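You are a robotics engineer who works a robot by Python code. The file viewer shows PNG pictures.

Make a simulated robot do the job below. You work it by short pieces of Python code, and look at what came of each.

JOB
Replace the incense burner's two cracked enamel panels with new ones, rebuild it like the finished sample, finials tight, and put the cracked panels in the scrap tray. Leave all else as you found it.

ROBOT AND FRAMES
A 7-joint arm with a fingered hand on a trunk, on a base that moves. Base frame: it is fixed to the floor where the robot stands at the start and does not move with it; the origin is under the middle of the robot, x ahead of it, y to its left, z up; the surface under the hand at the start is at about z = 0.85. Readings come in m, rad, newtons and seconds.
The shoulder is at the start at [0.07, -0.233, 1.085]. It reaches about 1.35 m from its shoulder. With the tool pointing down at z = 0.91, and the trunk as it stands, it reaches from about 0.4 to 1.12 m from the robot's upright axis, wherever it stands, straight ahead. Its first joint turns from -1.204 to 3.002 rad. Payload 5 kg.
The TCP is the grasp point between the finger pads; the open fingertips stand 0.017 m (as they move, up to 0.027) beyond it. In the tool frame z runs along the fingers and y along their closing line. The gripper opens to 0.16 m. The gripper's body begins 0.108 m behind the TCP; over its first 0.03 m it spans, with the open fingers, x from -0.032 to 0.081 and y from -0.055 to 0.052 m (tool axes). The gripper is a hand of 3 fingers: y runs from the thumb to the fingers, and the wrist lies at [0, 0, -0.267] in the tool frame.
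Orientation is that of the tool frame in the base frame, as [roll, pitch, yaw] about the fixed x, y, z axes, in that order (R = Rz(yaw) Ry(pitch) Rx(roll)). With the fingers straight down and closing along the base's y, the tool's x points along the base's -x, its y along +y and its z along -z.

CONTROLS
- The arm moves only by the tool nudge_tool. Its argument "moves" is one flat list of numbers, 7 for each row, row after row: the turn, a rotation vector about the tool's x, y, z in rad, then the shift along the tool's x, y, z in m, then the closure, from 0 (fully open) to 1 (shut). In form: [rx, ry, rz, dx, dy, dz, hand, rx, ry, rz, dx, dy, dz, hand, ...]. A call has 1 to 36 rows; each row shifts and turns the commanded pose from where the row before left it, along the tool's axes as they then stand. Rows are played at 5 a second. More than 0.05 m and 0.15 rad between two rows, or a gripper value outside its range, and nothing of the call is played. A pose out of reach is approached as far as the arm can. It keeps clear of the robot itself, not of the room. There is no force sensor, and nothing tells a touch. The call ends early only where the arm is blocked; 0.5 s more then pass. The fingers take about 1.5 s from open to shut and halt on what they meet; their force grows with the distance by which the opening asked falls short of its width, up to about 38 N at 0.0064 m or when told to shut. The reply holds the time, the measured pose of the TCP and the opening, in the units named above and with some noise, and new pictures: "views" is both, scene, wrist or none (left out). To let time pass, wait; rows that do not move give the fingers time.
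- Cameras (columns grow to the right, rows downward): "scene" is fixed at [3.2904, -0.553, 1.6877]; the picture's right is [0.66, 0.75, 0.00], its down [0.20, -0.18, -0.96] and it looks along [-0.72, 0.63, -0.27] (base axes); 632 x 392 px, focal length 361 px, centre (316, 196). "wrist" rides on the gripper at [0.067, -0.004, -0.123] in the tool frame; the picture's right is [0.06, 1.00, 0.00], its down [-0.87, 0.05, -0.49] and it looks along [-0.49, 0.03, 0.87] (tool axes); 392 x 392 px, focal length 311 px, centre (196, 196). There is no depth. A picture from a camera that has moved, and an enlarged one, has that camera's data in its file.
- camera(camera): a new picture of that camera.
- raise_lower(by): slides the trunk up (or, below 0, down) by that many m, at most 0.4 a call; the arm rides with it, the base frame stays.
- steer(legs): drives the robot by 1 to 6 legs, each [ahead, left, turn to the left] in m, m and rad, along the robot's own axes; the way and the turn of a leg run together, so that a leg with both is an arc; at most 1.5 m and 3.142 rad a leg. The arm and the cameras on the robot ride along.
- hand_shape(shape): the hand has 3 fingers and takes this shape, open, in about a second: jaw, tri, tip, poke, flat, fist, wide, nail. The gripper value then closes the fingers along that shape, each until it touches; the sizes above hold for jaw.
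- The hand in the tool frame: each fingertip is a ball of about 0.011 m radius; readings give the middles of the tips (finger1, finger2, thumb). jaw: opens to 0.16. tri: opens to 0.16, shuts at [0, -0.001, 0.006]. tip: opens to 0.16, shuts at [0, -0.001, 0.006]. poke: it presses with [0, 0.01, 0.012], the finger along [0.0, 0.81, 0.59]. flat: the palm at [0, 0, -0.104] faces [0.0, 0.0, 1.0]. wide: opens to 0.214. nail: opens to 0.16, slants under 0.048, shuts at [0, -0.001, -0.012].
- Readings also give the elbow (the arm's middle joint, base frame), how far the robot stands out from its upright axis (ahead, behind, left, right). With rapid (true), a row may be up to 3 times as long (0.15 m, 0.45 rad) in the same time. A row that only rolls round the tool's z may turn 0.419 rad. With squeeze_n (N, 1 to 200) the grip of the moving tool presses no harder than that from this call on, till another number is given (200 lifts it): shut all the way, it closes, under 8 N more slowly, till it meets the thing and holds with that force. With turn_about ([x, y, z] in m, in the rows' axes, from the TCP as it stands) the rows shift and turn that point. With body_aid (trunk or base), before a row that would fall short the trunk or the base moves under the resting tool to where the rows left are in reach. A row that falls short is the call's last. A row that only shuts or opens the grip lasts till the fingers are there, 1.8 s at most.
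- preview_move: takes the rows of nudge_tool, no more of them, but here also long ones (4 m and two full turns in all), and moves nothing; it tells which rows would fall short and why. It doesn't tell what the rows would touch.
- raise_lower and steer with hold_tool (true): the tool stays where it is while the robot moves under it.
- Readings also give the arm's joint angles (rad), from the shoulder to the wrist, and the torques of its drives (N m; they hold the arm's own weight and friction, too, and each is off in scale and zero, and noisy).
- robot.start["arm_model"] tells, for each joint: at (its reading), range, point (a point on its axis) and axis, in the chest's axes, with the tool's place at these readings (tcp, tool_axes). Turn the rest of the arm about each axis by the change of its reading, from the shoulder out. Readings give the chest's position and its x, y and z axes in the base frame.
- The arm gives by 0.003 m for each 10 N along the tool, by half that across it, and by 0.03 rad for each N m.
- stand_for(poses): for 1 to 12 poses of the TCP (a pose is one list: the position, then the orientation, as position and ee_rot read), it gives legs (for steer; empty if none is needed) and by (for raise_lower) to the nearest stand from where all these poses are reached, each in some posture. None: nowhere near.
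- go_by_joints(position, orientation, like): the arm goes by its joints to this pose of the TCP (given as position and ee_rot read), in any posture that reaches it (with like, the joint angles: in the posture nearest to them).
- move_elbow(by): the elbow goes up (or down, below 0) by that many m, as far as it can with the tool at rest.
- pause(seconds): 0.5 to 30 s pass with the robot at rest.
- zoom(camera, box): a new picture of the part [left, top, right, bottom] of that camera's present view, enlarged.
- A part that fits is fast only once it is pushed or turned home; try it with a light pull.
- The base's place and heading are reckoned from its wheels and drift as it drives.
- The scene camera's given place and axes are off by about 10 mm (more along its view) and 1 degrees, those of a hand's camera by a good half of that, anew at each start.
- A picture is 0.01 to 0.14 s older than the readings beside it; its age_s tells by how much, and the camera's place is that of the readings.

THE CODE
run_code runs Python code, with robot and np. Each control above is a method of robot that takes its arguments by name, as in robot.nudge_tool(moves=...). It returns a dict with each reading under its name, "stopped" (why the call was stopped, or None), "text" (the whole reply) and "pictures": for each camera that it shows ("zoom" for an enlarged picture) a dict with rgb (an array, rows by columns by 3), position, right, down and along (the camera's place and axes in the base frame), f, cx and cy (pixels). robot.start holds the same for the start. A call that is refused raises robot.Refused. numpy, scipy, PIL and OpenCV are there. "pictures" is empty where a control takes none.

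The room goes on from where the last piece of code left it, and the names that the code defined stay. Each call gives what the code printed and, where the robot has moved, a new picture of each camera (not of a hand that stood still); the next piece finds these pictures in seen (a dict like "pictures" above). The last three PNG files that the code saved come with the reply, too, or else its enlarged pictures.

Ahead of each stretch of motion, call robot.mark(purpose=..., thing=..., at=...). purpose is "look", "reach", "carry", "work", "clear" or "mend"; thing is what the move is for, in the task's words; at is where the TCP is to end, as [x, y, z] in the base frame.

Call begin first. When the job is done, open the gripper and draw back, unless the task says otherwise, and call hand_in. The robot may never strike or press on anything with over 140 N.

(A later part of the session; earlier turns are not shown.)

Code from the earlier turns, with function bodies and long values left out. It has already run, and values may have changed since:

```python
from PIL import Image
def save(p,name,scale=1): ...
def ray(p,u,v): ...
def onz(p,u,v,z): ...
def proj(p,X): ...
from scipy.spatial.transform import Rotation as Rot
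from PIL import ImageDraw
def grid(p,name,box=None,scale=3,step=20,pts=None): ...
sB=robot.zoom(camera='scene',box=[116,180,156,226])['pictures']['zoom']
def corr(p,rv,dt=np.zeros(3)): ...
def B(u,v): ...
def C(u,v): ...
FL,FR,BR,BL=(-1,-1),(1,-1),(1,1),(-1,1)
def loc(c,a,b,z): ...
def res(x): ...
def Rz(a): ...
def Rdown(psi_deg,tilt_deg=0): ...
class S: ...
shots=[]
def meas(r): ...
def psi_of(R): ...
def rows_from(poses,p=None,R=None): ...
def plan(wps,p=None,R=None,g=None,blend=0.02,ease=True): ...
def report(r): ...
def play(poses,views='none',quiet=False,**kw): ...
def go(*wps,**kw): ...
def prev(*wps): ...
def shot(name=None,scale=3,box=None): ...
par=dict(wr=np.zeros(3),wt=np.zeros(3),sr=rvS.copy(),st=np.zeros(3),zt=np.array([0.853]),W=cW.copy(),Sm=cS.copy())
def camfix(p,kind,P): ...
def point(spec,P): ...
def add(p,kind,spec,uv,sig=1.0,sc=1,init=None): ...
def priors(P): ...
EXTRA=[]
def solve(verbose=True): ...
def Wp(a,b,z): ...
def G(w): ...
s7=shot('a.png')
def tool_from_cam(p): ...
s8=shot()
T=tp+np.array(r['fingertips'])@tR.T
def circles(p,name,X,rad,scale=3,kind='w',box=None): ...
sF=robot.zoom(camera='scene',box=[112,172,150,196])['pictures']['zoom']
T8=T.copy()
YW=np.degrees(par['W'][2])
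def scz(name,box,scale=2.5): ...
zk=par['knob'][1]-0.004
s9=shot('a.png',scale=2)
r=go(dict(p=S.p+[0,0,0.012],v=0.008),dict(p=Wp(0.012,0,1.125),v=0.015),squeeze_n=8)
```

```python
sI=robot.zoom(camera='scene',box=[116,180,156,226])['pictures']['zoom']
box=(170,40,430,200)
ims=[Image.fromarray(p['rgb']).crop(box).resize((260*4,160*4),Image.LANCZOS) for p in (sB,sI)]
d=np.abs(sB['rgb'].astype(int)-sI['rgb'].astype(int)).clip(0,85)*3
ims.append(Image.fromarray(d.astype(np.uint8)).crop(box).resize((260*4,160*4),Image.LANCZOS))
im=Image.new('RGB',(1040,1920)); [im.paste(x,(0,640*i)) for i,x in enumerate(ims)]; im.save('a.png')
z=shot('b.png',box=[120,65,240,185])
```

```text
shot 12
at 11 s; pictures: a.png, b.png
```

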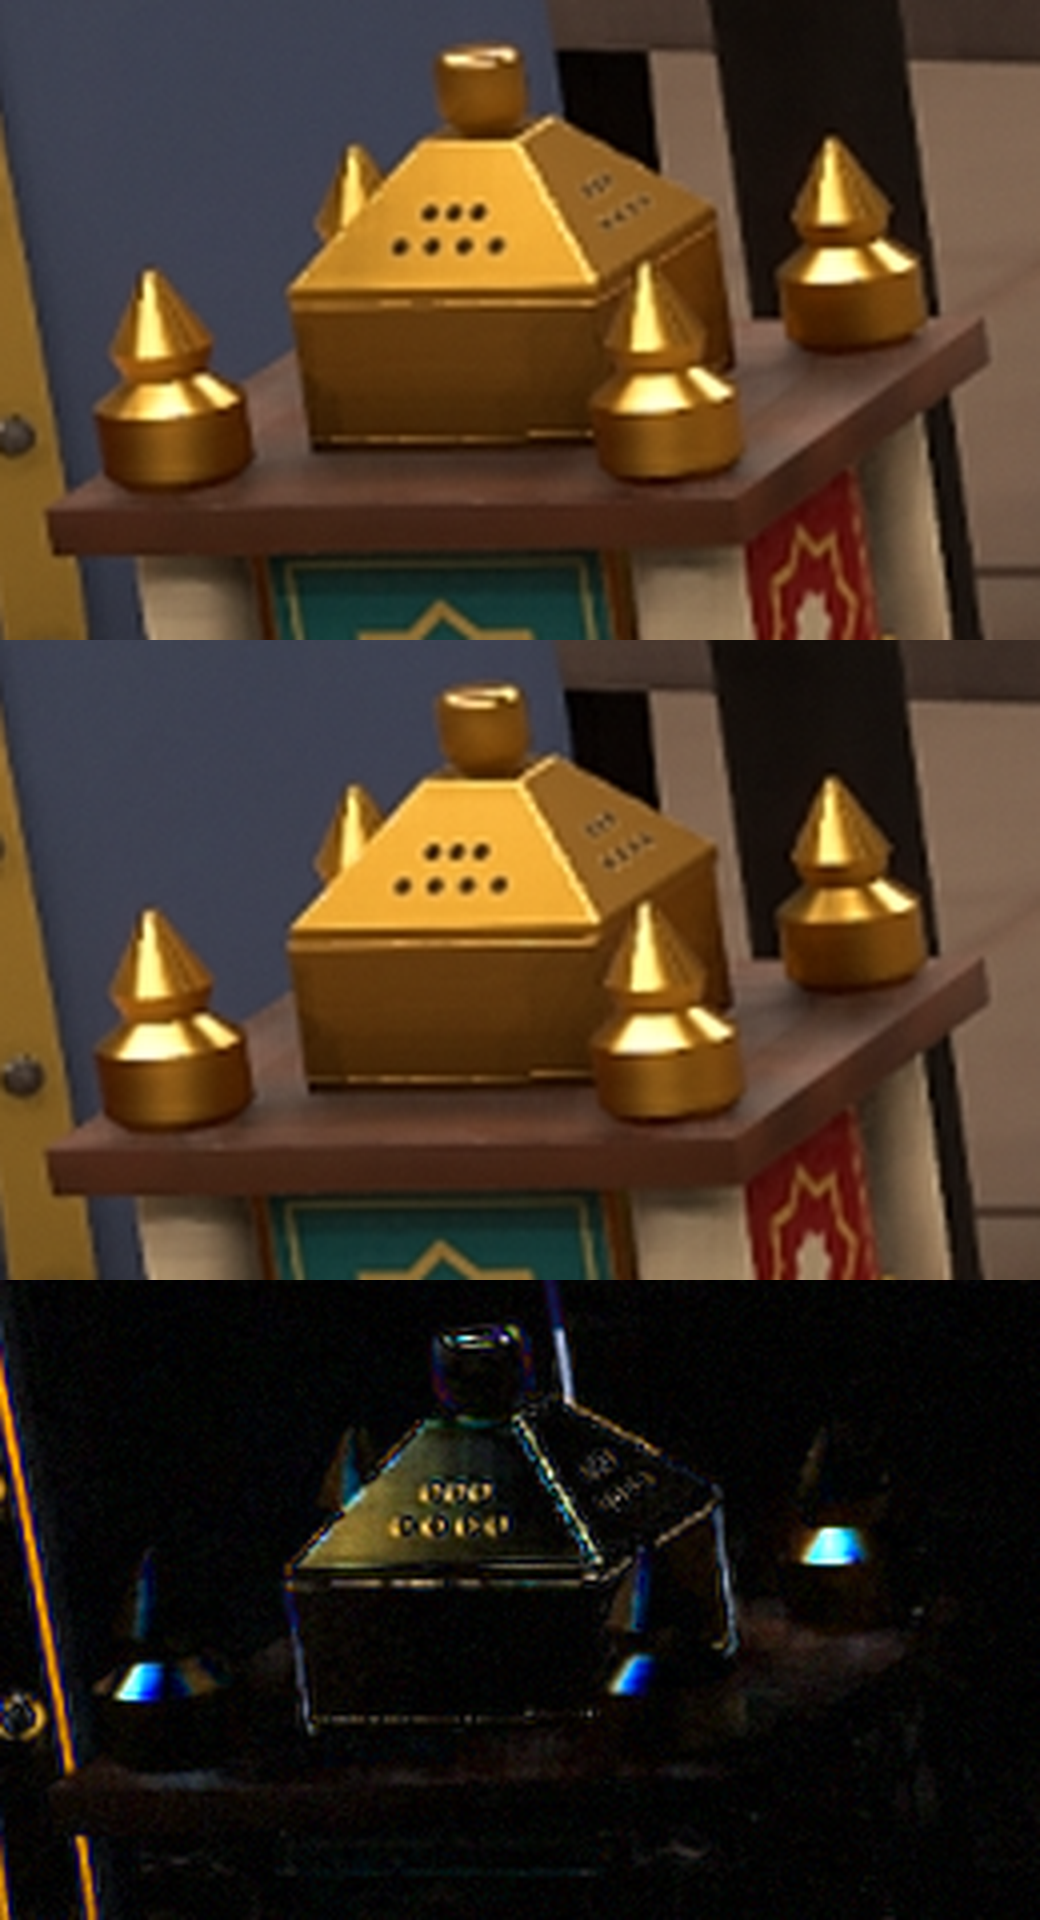

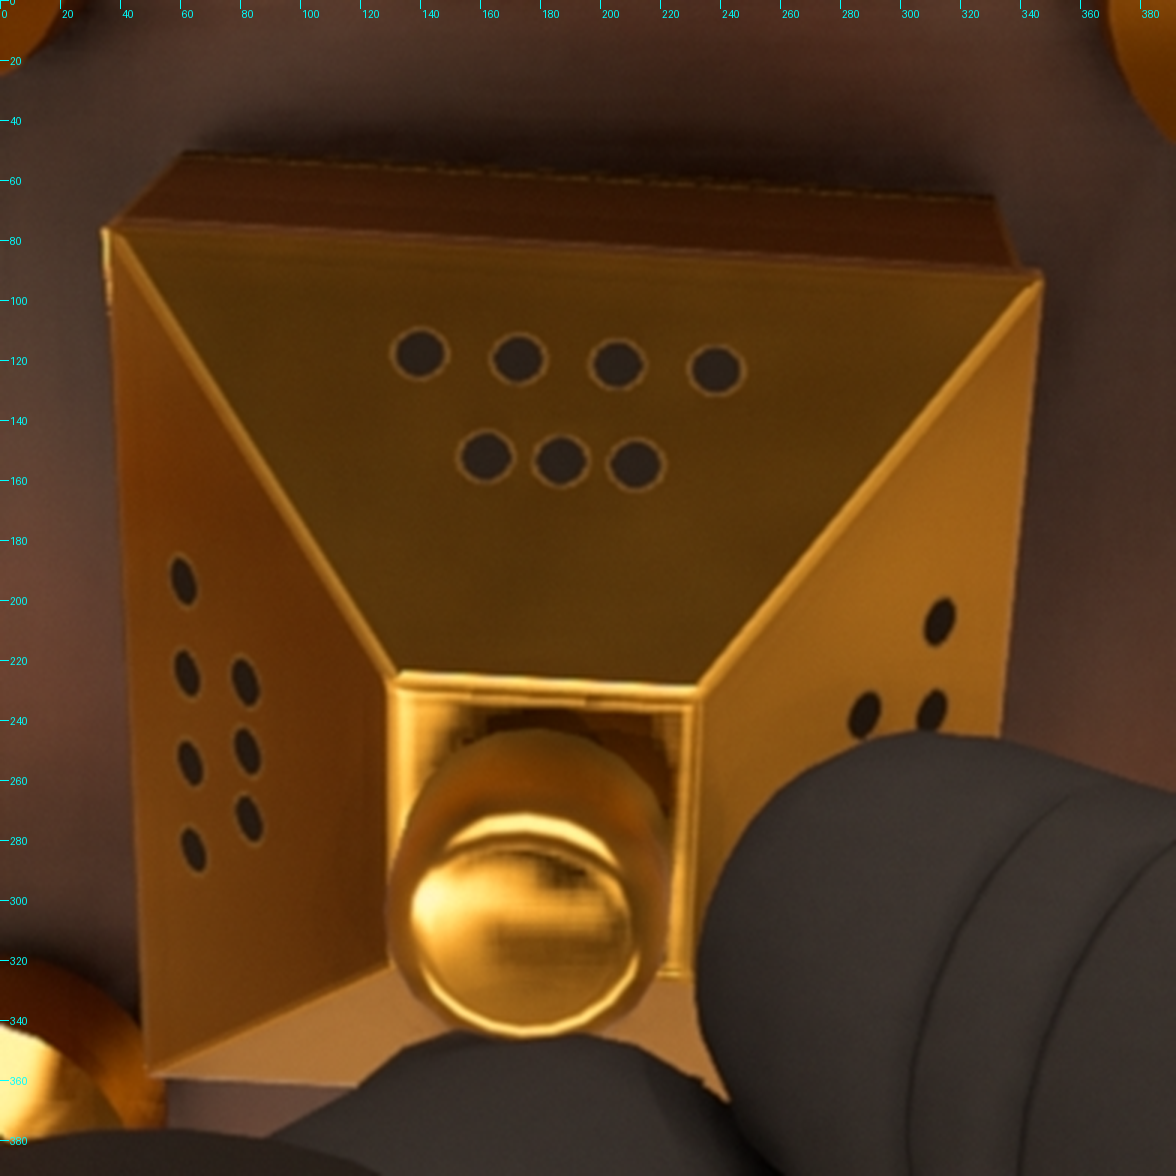

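```python
for i in (1,7,8,9,10,11,12):
    p=shots[i]; tp,tR=tool_from_cam(p)
    print(i,((tp-p['cp'])*1000).round(1),((p['tp']-p['cp'])*1000).round(1),np.degrees(Rot.from_matrix(tR@p['cR'].T).as_rotvec()).round(2),np.degrees(Rot.from_matrix(p['tR']@p['cR'].T).as_rotvec()).round(2))
print(robot.preview_move(moves=[0,0,0,0,0,0,1])['text'])
print(S.last['text'])
p=seen['wrist']; print(tool_from_cam(p)[0]-S.p)
for i in (9,10,11):
    print(i,proj(camfix(shots[i],'w',par),[point(('W','tip',s),par) for s in(BL,BR)]+[point(('W','top',s),par) for s in(BL,BR)]).round(1).ravel()*2)
```

```text
1 [-0.9  1.1  0.5] [-1.9  1.5  0.4] [-0.16 -0.16  0.1 ] [-0.17 -0.27  0.1 ]
7 [-0.   0.4 -0.1] [ 0.4 -0.8  0.2] [-0.23 -0.   -0.04] [-0.21  0.16 -0.06]
8 [-0.2  0.5 -0.3] [ 0.3 -0.7  0.1] [-0.18 -0.04 -0.05] [-0.12  0.09 -0.06]
9 [-0.3  1.6  1.3] [-1.2  0.5  1.2] [-0.01 -0.11 -0.18] [-0.04 -0.11 -0.09]
10 [0.1 2.2 2. ] [-0.2  1.5  1.4] [-0.15 -0.02 -0.18] [-0.14 -0.04 -0.09]
11 [0.6 1.2 1.8] [-1.4  1.6  2. ] [-0.09  0.   -0.15] [-0.31  0.02 -0.03]
12 [0.6 1.2 1.8] [-1.4  1.6  2. ] [-0.09  0.   -0.15] [-0.31  0.02 -0.03]
every row is in reach
fingertips at the last pose, as now bent (base frame): [[0.725, 0.063, 1.119], [0.748, 0.044, 1.12], [0.728, 0.042, 1.121]]
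t: 10.7
position: [0.7323, 0.0493, 1.127]
ee_rot: [-3.137, 0.003, 2.508]
gripper_width: 0.0
shape: jaw
fingertips: [[0.0155, 0.0074, 0.0065], [-0.0157, 0.0056, 0.0062], [-0.0002, -0.0096, 0.0037]]
joint angles: [2.475, 0.152, -2.098, 1.567, -1.244, 0.887, 1.953]
joint torques: [59.16, 5.98, 10.2, -10.7, -0.24, 0.28, 0.18]
elbow: [0.4332, -0.2865, 1.513]
joints allow a turn about the tool's z of: [1.047, -5.236]
trunk travel left (down, up): [-0.475, 0.465]
robot x, y, heading: [0.0004, 0.0002, 0.003]
stands out: [0.794, 0.28, 0.28, 0.377]
chest position: [0.0041, -0.0018, 1.0838]
chest axes: [[1.0, 0.0, -0.0041], [0.0, 1.0, 0.0018], [0.0041, -0.0018, 1.0]]
[0.00056735 0.00121711 0.00182799]
9 [187.8 144.8 624.  170.8 158.8  42.  655.4  73.6]
10 [195.2 139.4 610.4 164.6 166.8  41.8 643.4  72.2]
11 [188.8 112.2 519.  132.6 166.2  35.8 559.   61.2]
at 11 s; pictures: scene, wrist
```

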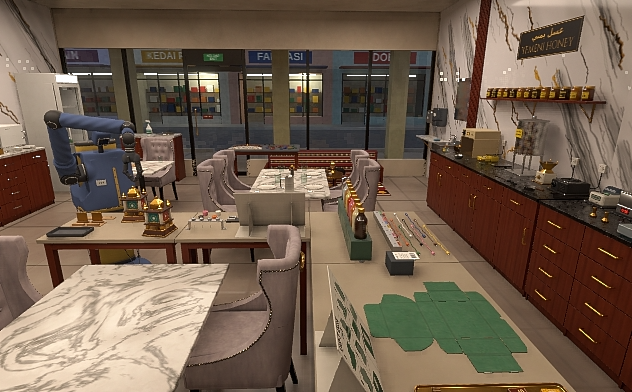

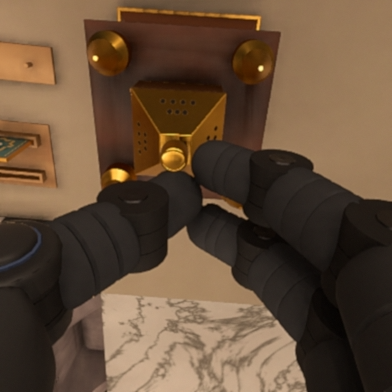

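```python
def here():
    p=dict(robot.camera(camera='wrist')['pictures']['wrist']); return tool_from_cam(p)
def sync(rot=True):
    p,R=here(); print('sync',((p-S.p)*1000).round(1),np.degrees(Rot.from_matrix(R@S.R.T).as_rotvec()).round(2)); S.p=p
    if rot: S.R=R
def hold(n=1,g=None,**kw): return play([(S.p,S.R,S.g if g is None else g)]*n,**kw)
sync()
ZC=par['top'][1]+0.021
robot.mark(purpose='reach',thing="burner's brass cup with its lid",at=list(Wp(0,0,ZC)))
r=go(dict(p=Wp(0,0,1.115),R=Rdown(YW-90),g=G(0.082),n=3),dict(p=Wp(0,0,1.06),v=0.018),dict(p=Wp(0,0,ZC),g=G(0.078),v=0.012),squeeze_n=14)
print(r['fingertips']); s13=shot('a.png',scale=2); print((here()[0]-S.p).round(4))
sJ=scz('b.png',[116,172,156,204],2)
```

```text
sync [0.6 1.2 1.8] [-0.09  0.   -0.15]
t 13.2 stopped None pos [0.7263 0.0383 1.0266] err mm [-0.3  0.3 -1.7] roterr [-0.03  0.02  0.08] psi -36.2 w 0.0796 q [2.368, 0.215, -2.075, 1.714, -1.161, 0.719, 2.08]
[[0.015, 0.0497, 0.0066], [-0.0149, 0.0499, 0.0056], [-0.0003, -0.0525, 0.0046]]
shot 13
[-0.0002  0.     -0.0022]
at 13 s; pictures: scene, wrist, a.png, b.png
```

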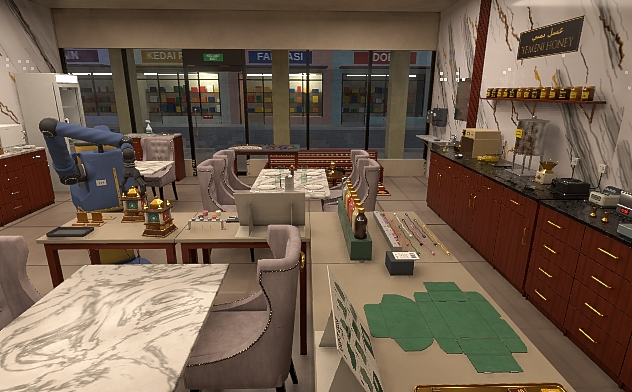

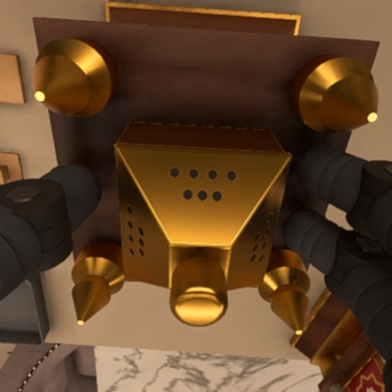

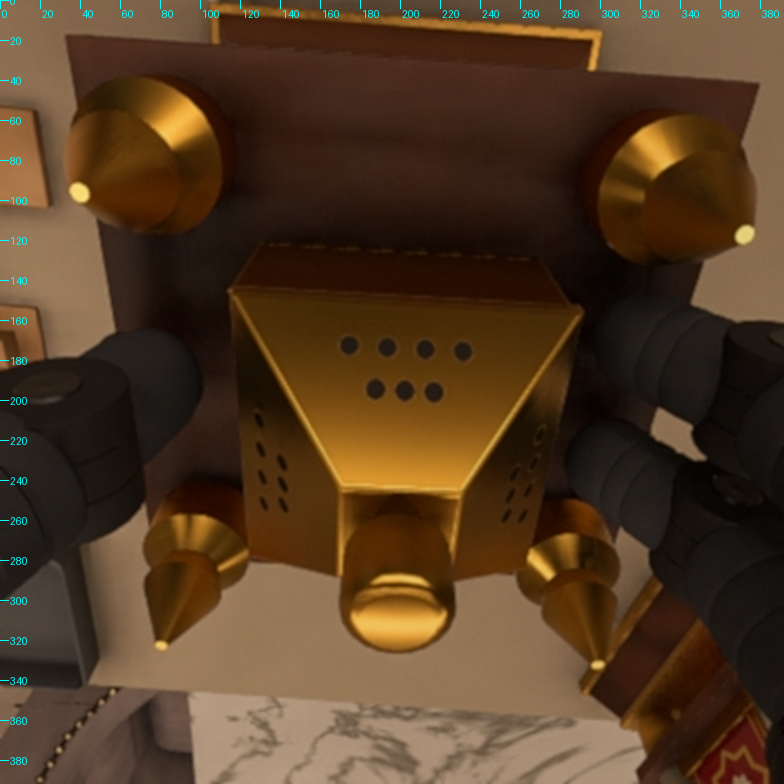

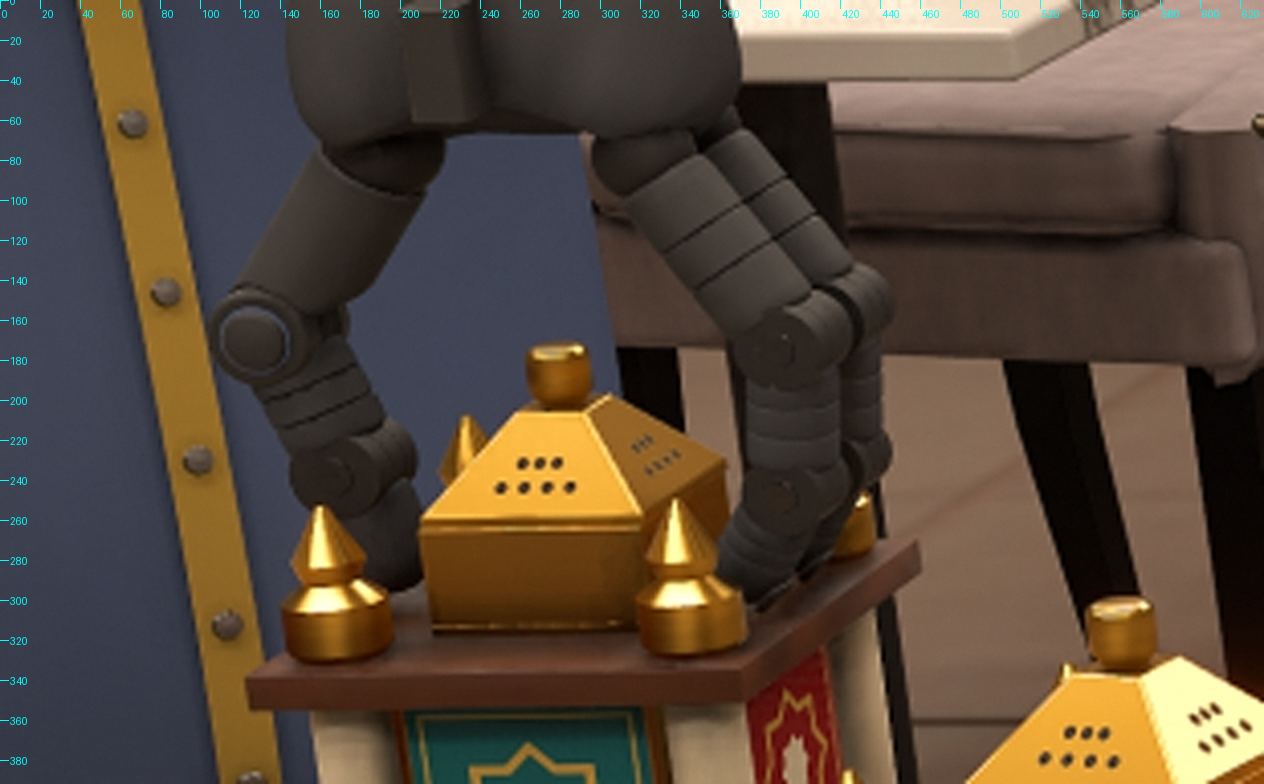

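```python
for n,s,uv in [('tip',BL,(79,193)),('tip',BR,(745,235)),('tip',FL,(161,646)),('tip',FR,(598,665)),('top',BL,(66,35)),('top',BR,(760,84))]: add(s13,'w',('W',n,s),uv,0.5,2)
r=hold(1,g=1.0,squeeze_n=14); print(r['fingertips'])
CUP_PICK,CUP_R=here(); print(CUP_PICK-S.p); S.cup_cmd=S.p.copy(); s14=shot()
robot.mark(purpose='carry',thing="burner's brass cup with its lid",at=list(Wp(0.18,-0.02,0.88)))
r=go(dict(p=S.p+[0,0,0.012],v=0.005),dict(p=S.p+[0,0,0.035],v=0.01)); print(r['fingertips'],r['joint torques'])
s15=shot('a.png',scale=2); print((here()[0]-S.p).round(4))
sJ=scz('b.png',[116,172,156,204],2)
```

```text
t 14.9 stopped None pos [0.7263 0.0383 1.0264] err mm [-0.3  0.3 -1.9] roterr [-0.03  0.02  0.08] psi -36.2 w 0.0536 q [2.368, 0.215, -2.073, 1.714, -1.161, 0.719, 2.08]
[[0.0151, 0.0367, 0.0061], [-0.0149, 0.0376, 0.006], [0.0007, -0.0383, 0.0052]]
[-1.81807205e-04  1.30369832e-05 -2.39114100e-03]
shot 14
t 16.6 stopped None pos [0.7266 0.0382 1.0612] err mm [-0.   0.2 -2.1] roterr [-0.03  0.02  0.08] psi -36.2 w 0.0535 q [2.409, 0.206, -2.075, 1.677, -1.189, 0.773, 2.042]
[[0.0151, 0.0367, 0.0061], [-0.0149, 0.0376, 0.006], [0.0007, -0.0383, 0.0052]] [61.82, 4.04, 12.97, -10.5, -0.21, 0.26, 0.21]
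shot 15
[ 0.0002  0.0003 -0.0016]
at 17 s; pictures: scene, wrist, a.png, b.png
```

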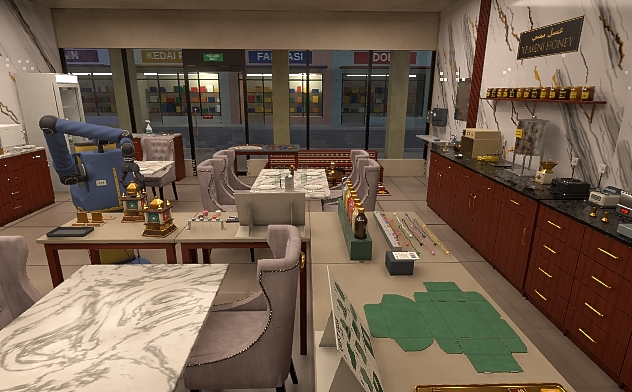

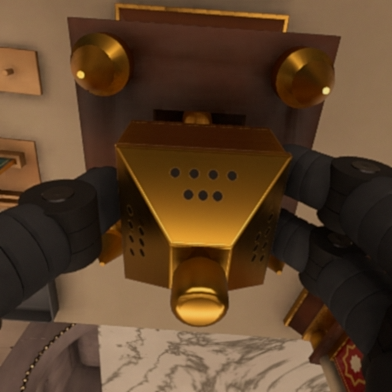

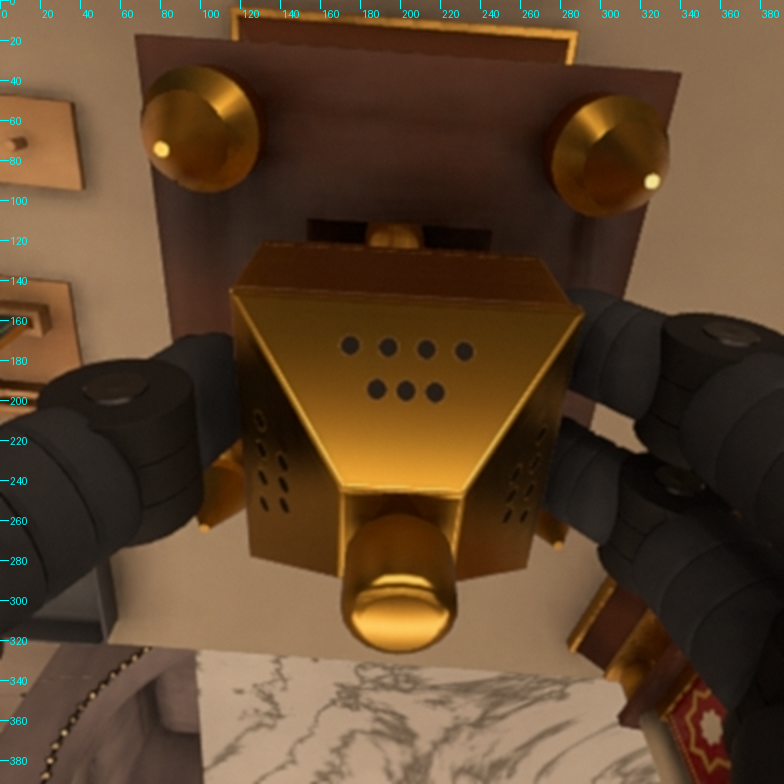

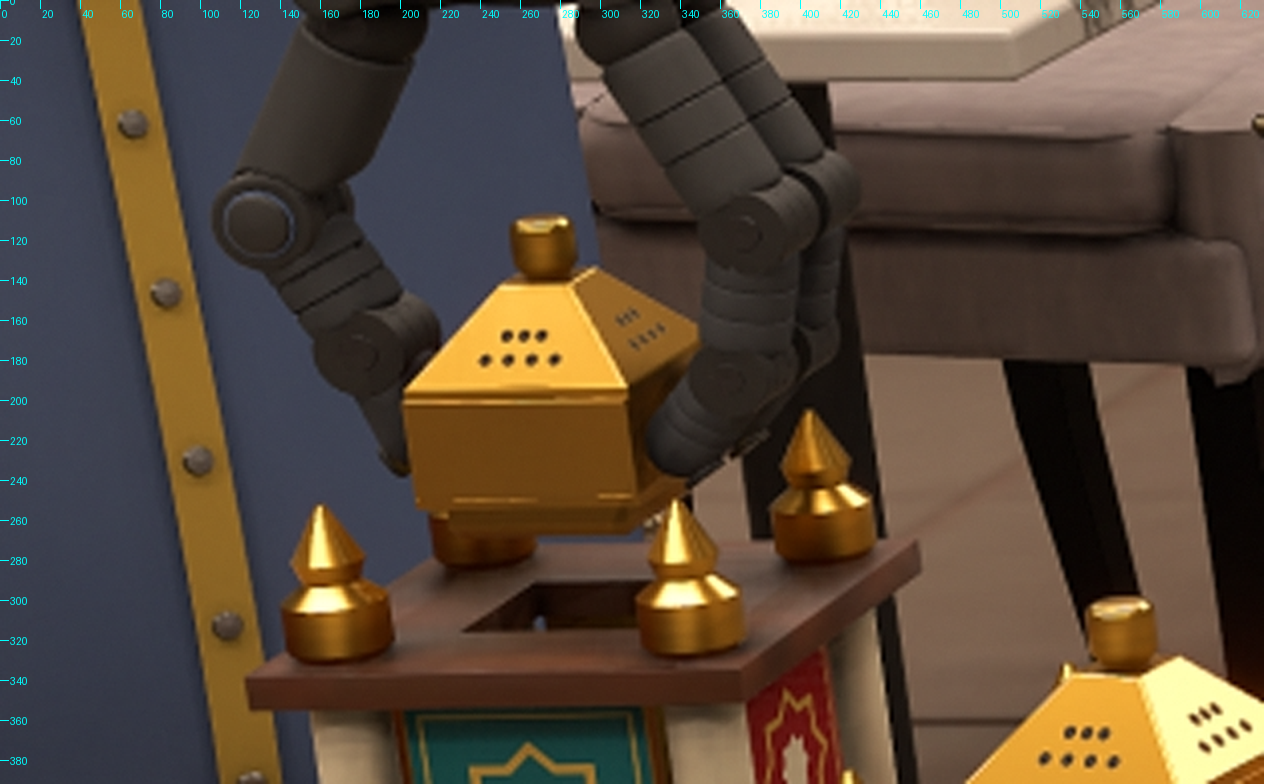

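```python
CUP_PARK=Wp(0.19,-0.03,0.8795)
robot.mark(purpose='carry',thing="burner's brass cup with its lid",at=list(CUP_PARK))
r=go(dict(p=Wp(0,0,1.10),v=0.02),dict(p=Wp(0.19,-0.03,1.10),v=0.035,b=0.06),dict(p=CUP_PARK+[0,0,0.03],v=0.035),dict(p=CUP_PARK+[0,0,0.004],v=0.012),blend=0.02)
print(r['fingertips'],r['joint torques']); s16=shot('a.png',scale=2); print((here()[0]-S.p).round(4))
sJ=scz('b.png',[125,195,175,232],2)
```

```text
t 20.3 stopped None pos [0.8609 0.172  0.8812] err mm [-2.3 -1.4 -2.3] roterr [0.01 0.07 0.08] psi -36.2 w 0.0535 q [2.1, -0.099, -2.182, 1.239, -1.101, 0.7, 1.974]
[[0.0151, 0.0367, 0.0061], [-0.0149, 0.0376, 0.006], [0.0007, -0.0383, 0.0052]] [78.57, 11.58, 11.62, -9.95, -0.12, 0.16, 0.22]
shot 16
[-0.0007 -0.0017 -0.0019]
at 20 s; pictures: scene, wrist, a.png, b.png
```

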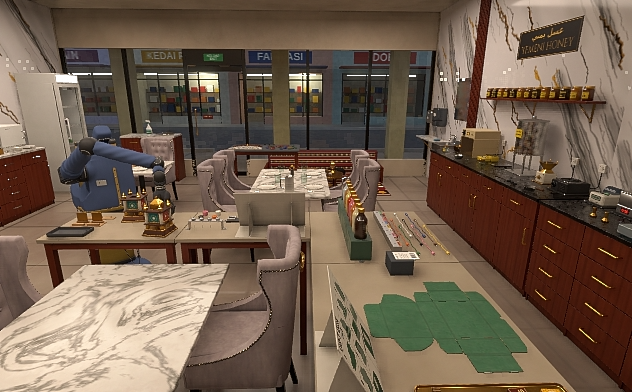

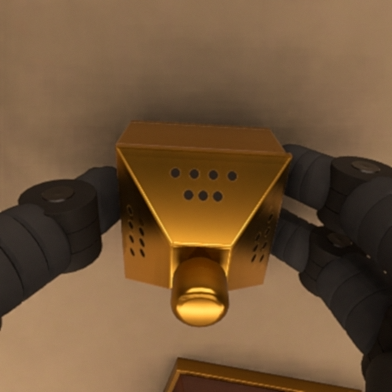

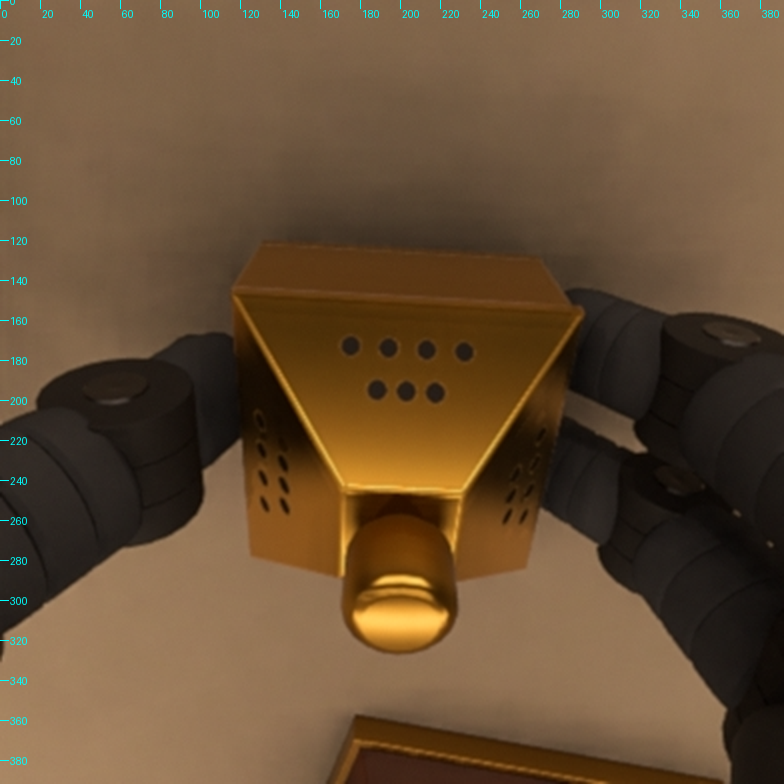

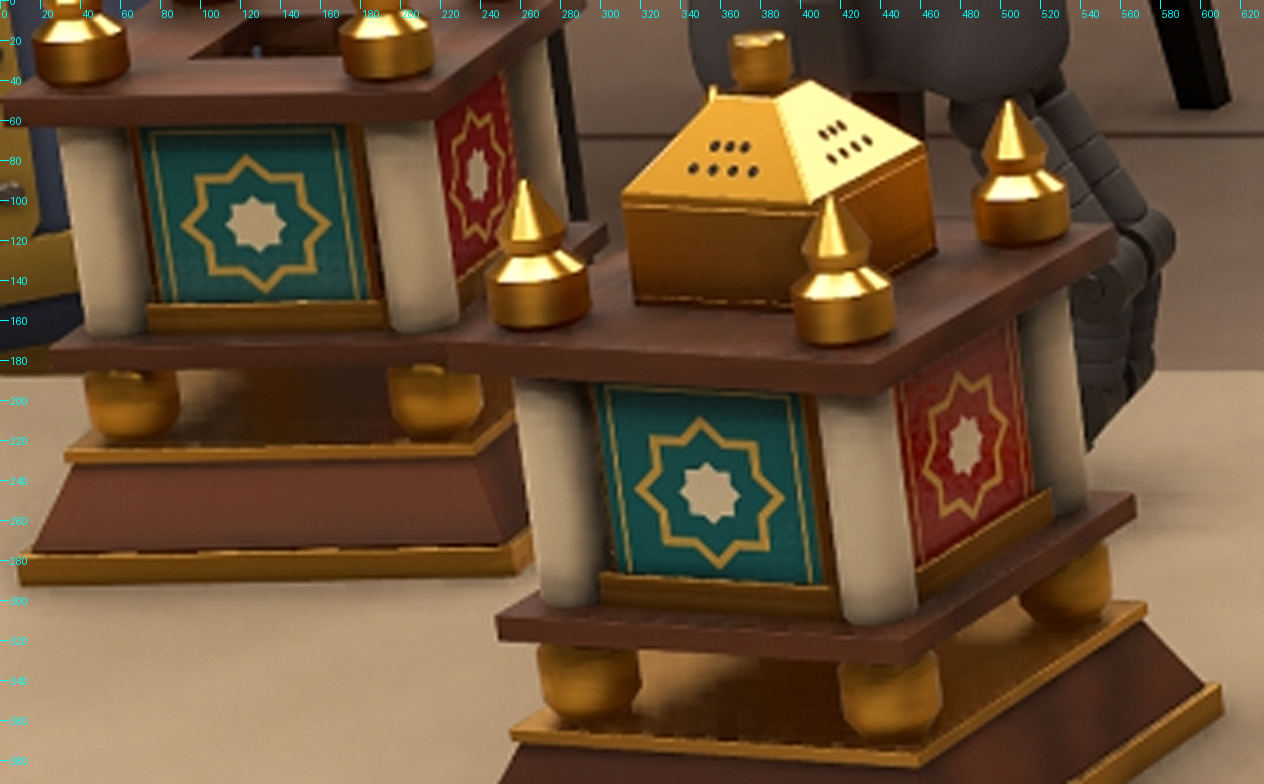

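```python
def ab(X):
    d=np.array(X)[:2]-par['W'][:2]; c,s=np.cos(par['W'][2]),np.sin(par['W'][2]); return np.array([c*d[0]+s*d[1],-s*d[0]+c*d[1],X[2]])
c=camfix(s7,'w',par); print('table edge',[ab(onz(c,u/3,v/3,0.851)).round(3) for u,v in((318,884),(880,922))],'tray',ab(onz(c,218/3,866/3,0.87)).round(3))
r=go(dict(p=S.p+[0,0,-0.0042],v=0.002)); CUP_PARK_ACT,CUP_PARK_R=here(); print(CUP_PARK_ACT-S.p); S.cup_park_cmd=S.p.copy(); s17=shot()
robot.mark(purpose='clear',thing="burner's brass cup with its lid",at=list(S.p+[0,0,0.1]))
r=hold(1,g=G(0.078),quiet=True); print(r['gripper_width']); s18=shot('b.png',scale=2)
COFF=np.array([0,0.0025,0])
def fin(s,z): return Wp(s[0]*par['tip'][0],s[1]*par['tip'][0],z)
def at_axis(X,psi): 
    R=Rdown(psi); return dict(p=np.array(X)-R@COFF,R=R)
robot.mark(purpose='reach',thing='first finial',at=list(fin(FR,1.025)))
r=go(dict(p=S.p+[0,0,0.04],v=0.02),dict(p=S.p+[0,0,0.11]),dict(p=Wp(0.17,-0.03,1.11),R=Rdown(-50),b=0.04),dict(**at_axis(fin(FR,1.10),-78),g=G(0.05)),dict(**at_axis(fin(FR,1.075),-78),v=0.02))
print(r['text']); s19=shot('a.png'); print((here()[0]-S.p).round(4))
print(proj(camfix(s19,'w',par),[point(('W','tip',s),par) for s in(FL,FR,BR,BL)])*3)
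```

```text
table edge [array([-0.138, -0.355,  0.851]), array([ 0.19 , -0.365,  0.851])] tray [-0.184 -0.324  0.87 ]
t 21.2 stopped None pos [0.8606 0.1737 0.8806] err mm [-2.6  0.3  1.3] roterr [-0.03  0.02  0.08] psi -36.2 w 0.0535 q [2.098, -0.099, -2.18, 1.239, -1.101, 0.698, 1.974]
[-7.75345676e-04  1.71775050e-05  1.91641195e-03]
shot 17
0.0769
shot 18
t 25.7 stopped None pos [0.788  0.0473 1.0756] err mm [-0.7 -0.1  0.6] roterr [-0.07 -0.23  0.27] psi -77.7 w 0.0475 q [2.367, 0.134, -2.11, 1.482, -1.255, 0.81, 2.618]
t: 25.7
position: [0.788, 0.0473, 1.0756]
ee_rot: [3.138, 0.002, 1.785]
gripper_width: 0.0475
shape: jaw
fingertips: [[0.0148, 0.034, 0.0052], [-0.0156, 0.0346, 0.006], [0.001, -0.0328, 0.0037]]
joint angles: [2.367, 0.134, -2.11, 1.482, -1.255, 0.81, 2.618]
joint torques: [64.93, 6.67, 11.13, -10.47, -0.05, 0.29, 0.15]
elbow: [0.4757, -0.2746, 1.4728]
joints allow a turn about the tool's z of: [0.349, -5.934]
trunk travel left (down, up): [-0.475, 0.465]
robot x, y, heading: [0.0004, 0.0002, 0.003]
stands out: [0.872, 0.28, 0.28, 0.371]
chest position: [0.0042, -0.0012, 1.0841]
chest axes: [[1.0, -0.0001, -0.0044], [0.0002, 1.0, 0.0018], [0.0044, -0.0018, 1.0]]
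shot 19
[ 0.0001 -0.0001 -0.0004]
[[ 221.08594144  799.10650359]
 [ 602.09145354  532.10913524]
 [ 147.07866015    2.72753416]
 [-239.7870836   439.00123216]]
at 26 s; pictures: scene, wrist, b.png, a.png
```

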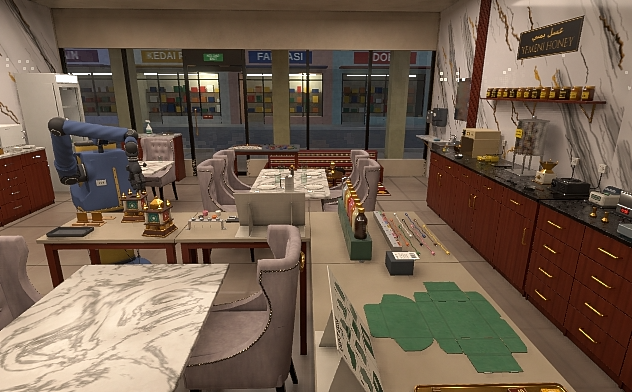

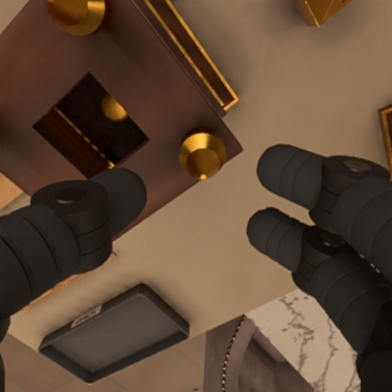

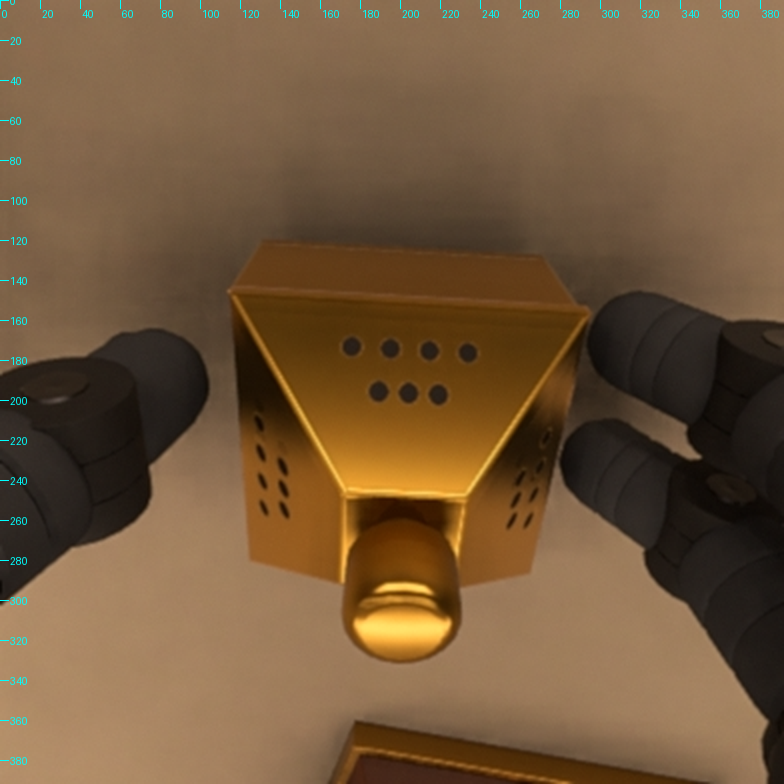

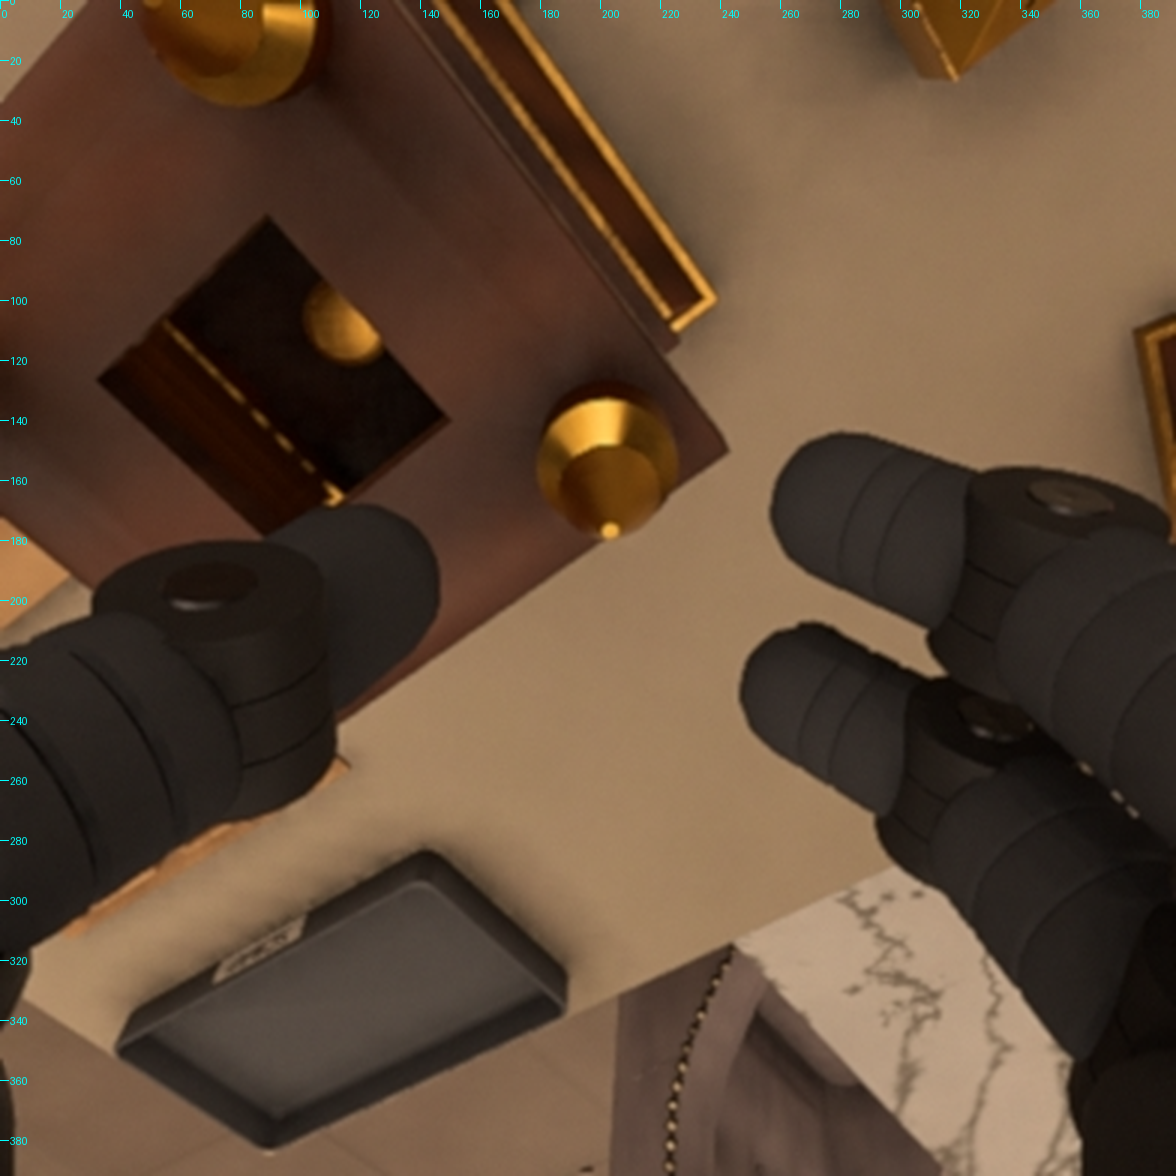

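```python
par['hole']=np.array([0.025,1.007])
add(s19,'w',('W','tip',FR),(610,530),0.5,3); add(s19,'w',('W','top',FR),(730,450),0.5,3); add(s19,'w',('W','baset',FR),(718,299),0.7,3)
add(s19,'w',('W','hole',BR),(267,214),0.7,3); add(s19,'w',('W','hole',BL),(96,379),0.7,3); add(s19,'w',('W','hole',FR),(452,420),0.7,3)
for n,s,uv in [('tip',BL,(189,147)),('tip',BR,(627,174)),('top',BL,(160,43)),('top',BR,(659,75))]: add(s9,'w',('W',n,s),uv,0.5,2)
for n,s,uv in [('tip',BL,(161,149)),('tip',BR,(652,181)),('top',BL,(135,35)),('top',BR,(682,73)),('tip',FL,(204,527)),('tip',FR,(559,545))]: add(s15,'w',('W',n,s),uv,0.5,2)
EXTRA.append(lambda P:[(P['hole'][1]-P['top'][1])/0.0002])
o=solve()
for k in par:
    if k[0]=='j': print(k,(par[k]*1000).round(2))
PROF=[(0.0144,0),(0.0144,0.0131),(0.008,0.0205),(0.0096,0.026),(0.001,0.0427)]
def overlay(p,name,curves,scale=3,kind='w',gam=0.7,box=None):
    c=camfix(p,kind,par); im=Image.fromarray(p['rgb']); box=box or [0,0,im.width,im.height]
    im=im.crop(box).resize((int((box[2]-box[0])*scale),int((box[3]-box[1])*scale)),Image.LANCZOS); im=im.point(lambda v:int(255*(v/255)**gam)); d=ImageDraw.Draw(im)
    for cv in curves: d.line([tuple(q) for q in (proj(c,np.array(cv))-box[:2])*scale],fill=(0,255,0))
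    im.save(name)
def ring(X,rad): return [np.array(X)+[rad*np.cos(t),rad*np.sin(t),0] for t in np.linspace(0,2*np.pi,40)]
overlay(sF,'a.png',[ring(fin(s,par['top'][1]+h),rr) for s in(BR,FR,FL) for rr,h in PROF],kind='s')
overlay(s13,'b.png',[ring(fin(s,par['top'][1]+h),rr) for s in(BR,FR,FL,BL) for rr,h in PROF])
```

```text
wr [ 0.0017 -0.0059  0.0016] +- [1.1 1.4 2. ]
wt [ 0.0014 -0.0042  0.0113] +- [0.6 0.5 1.1]
sr [-0.0013 -0.0064  0.0129] +- [1.3 1.1 2.4]
st [ 0.0034  0.006  -0.0008] +- [5.6 6.4 3.7]
zt [0.8513] +- [0.7]
W [0.7279 0.038  0.937 ] +- [0.6 0.5 2.3]
Sm [1.0854 0.0744 0.7174] +- [1.2 0.9 4.3]
base [0.075  0.8513] +- [0.2 0.7]
baset [0.0749 0.8607] +- [0.2 0.9]
top [0.064  1.0071] +- [0.2 0.8]
topb [0.064  0.9978] +- [0.2 0.8]
tip [0.0462 1.0497] +- [0.1 0.8]
knob [0.     1.0796] +- [0.1 0.9]
lid [0.0289 1.0404] +- [0.1 0.8]
lidb [0.0289 1.0086] +- [0.2 0.8]
floor [0.0619 0.9246] +- [0.2 0.8]
pyr [0.0088 1.0643] +- [0.1 0.8]
pegbBR [ 0.6115 -0.0656  0.8558] +- [0.8 0.7 1.1]
pegbFR [ 0.6423 -0.0904  0.8563] +- [0.7 0.6 1. ]
peg1 [ 0.6111 -0.0971  0.8685] +- [0.7 0.7 1. ]
rackBR [ 0.6727 -0.1342  0.8533] +- [0.7 0.6 1.1]
rackFR [ 0.7423 -0.1902  0.8538] +- [0.8 0.7 1.1]
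tealL [ 0.6367 -0.2097  0.9254] +- [0.7 0.7 1. ]
tealR [ 0.676  -0.1601  0.9253] +- [0.7 0.6 1. ]
redR [ 0.6164 -0.2339  0.9254] +- [0.8 0.9 1.1]
hole [0.0244 1.0071] +- [0.2 0.8]
rms 0.5403516854107379 yaw 53.686970099597104
j(np.float64(0.4966), np.float64(-0.0273), np.float64(1.258)) [ 0.51  0.54  0.25 -0.19  0.15  0.02]
j(np.float64(0.6378), np.float64(-0.2416), np.float64(1.2504)) [ 0.2  -0.81 -0.2   0.21  0.03  0.14]
j(np.float64(0.671), np.float64(0.0744), np.float64(1.2445)) [ 0.23  0.13 -0.23  0.58  0.16  0.29]
j(np.float64(0.6708), np.float64(0.0744), np.float64(1.2443)) [-0.04  0.18  0.08 -0.21  0.02  0.03]
j(np.float64(0.6695), np.float64(0.0741), np.float64(1.1487)) [-0.22  0.21  0.45 -0.33 -0.08 -0.12]
j(np.float64(0.7697), np.float64(0.1118), np.float64(1.1973)) [-0.29 -0.15 -0.37 -0.01 -0.19 -0.18]
j(np.float64(0.6683), np.float64(0.0743), np.float64(1.1998)) [-0.03  0.09  0.21 -0.08  0.16 -0.22]
j(np.float64(0.6698), np.float64(0.0742), np.float64(1.1843)) [-0.27  0.27 -0.25 -0.08 -0.23 -0.03]
at 26 s; pictures: a.png, b.png
```

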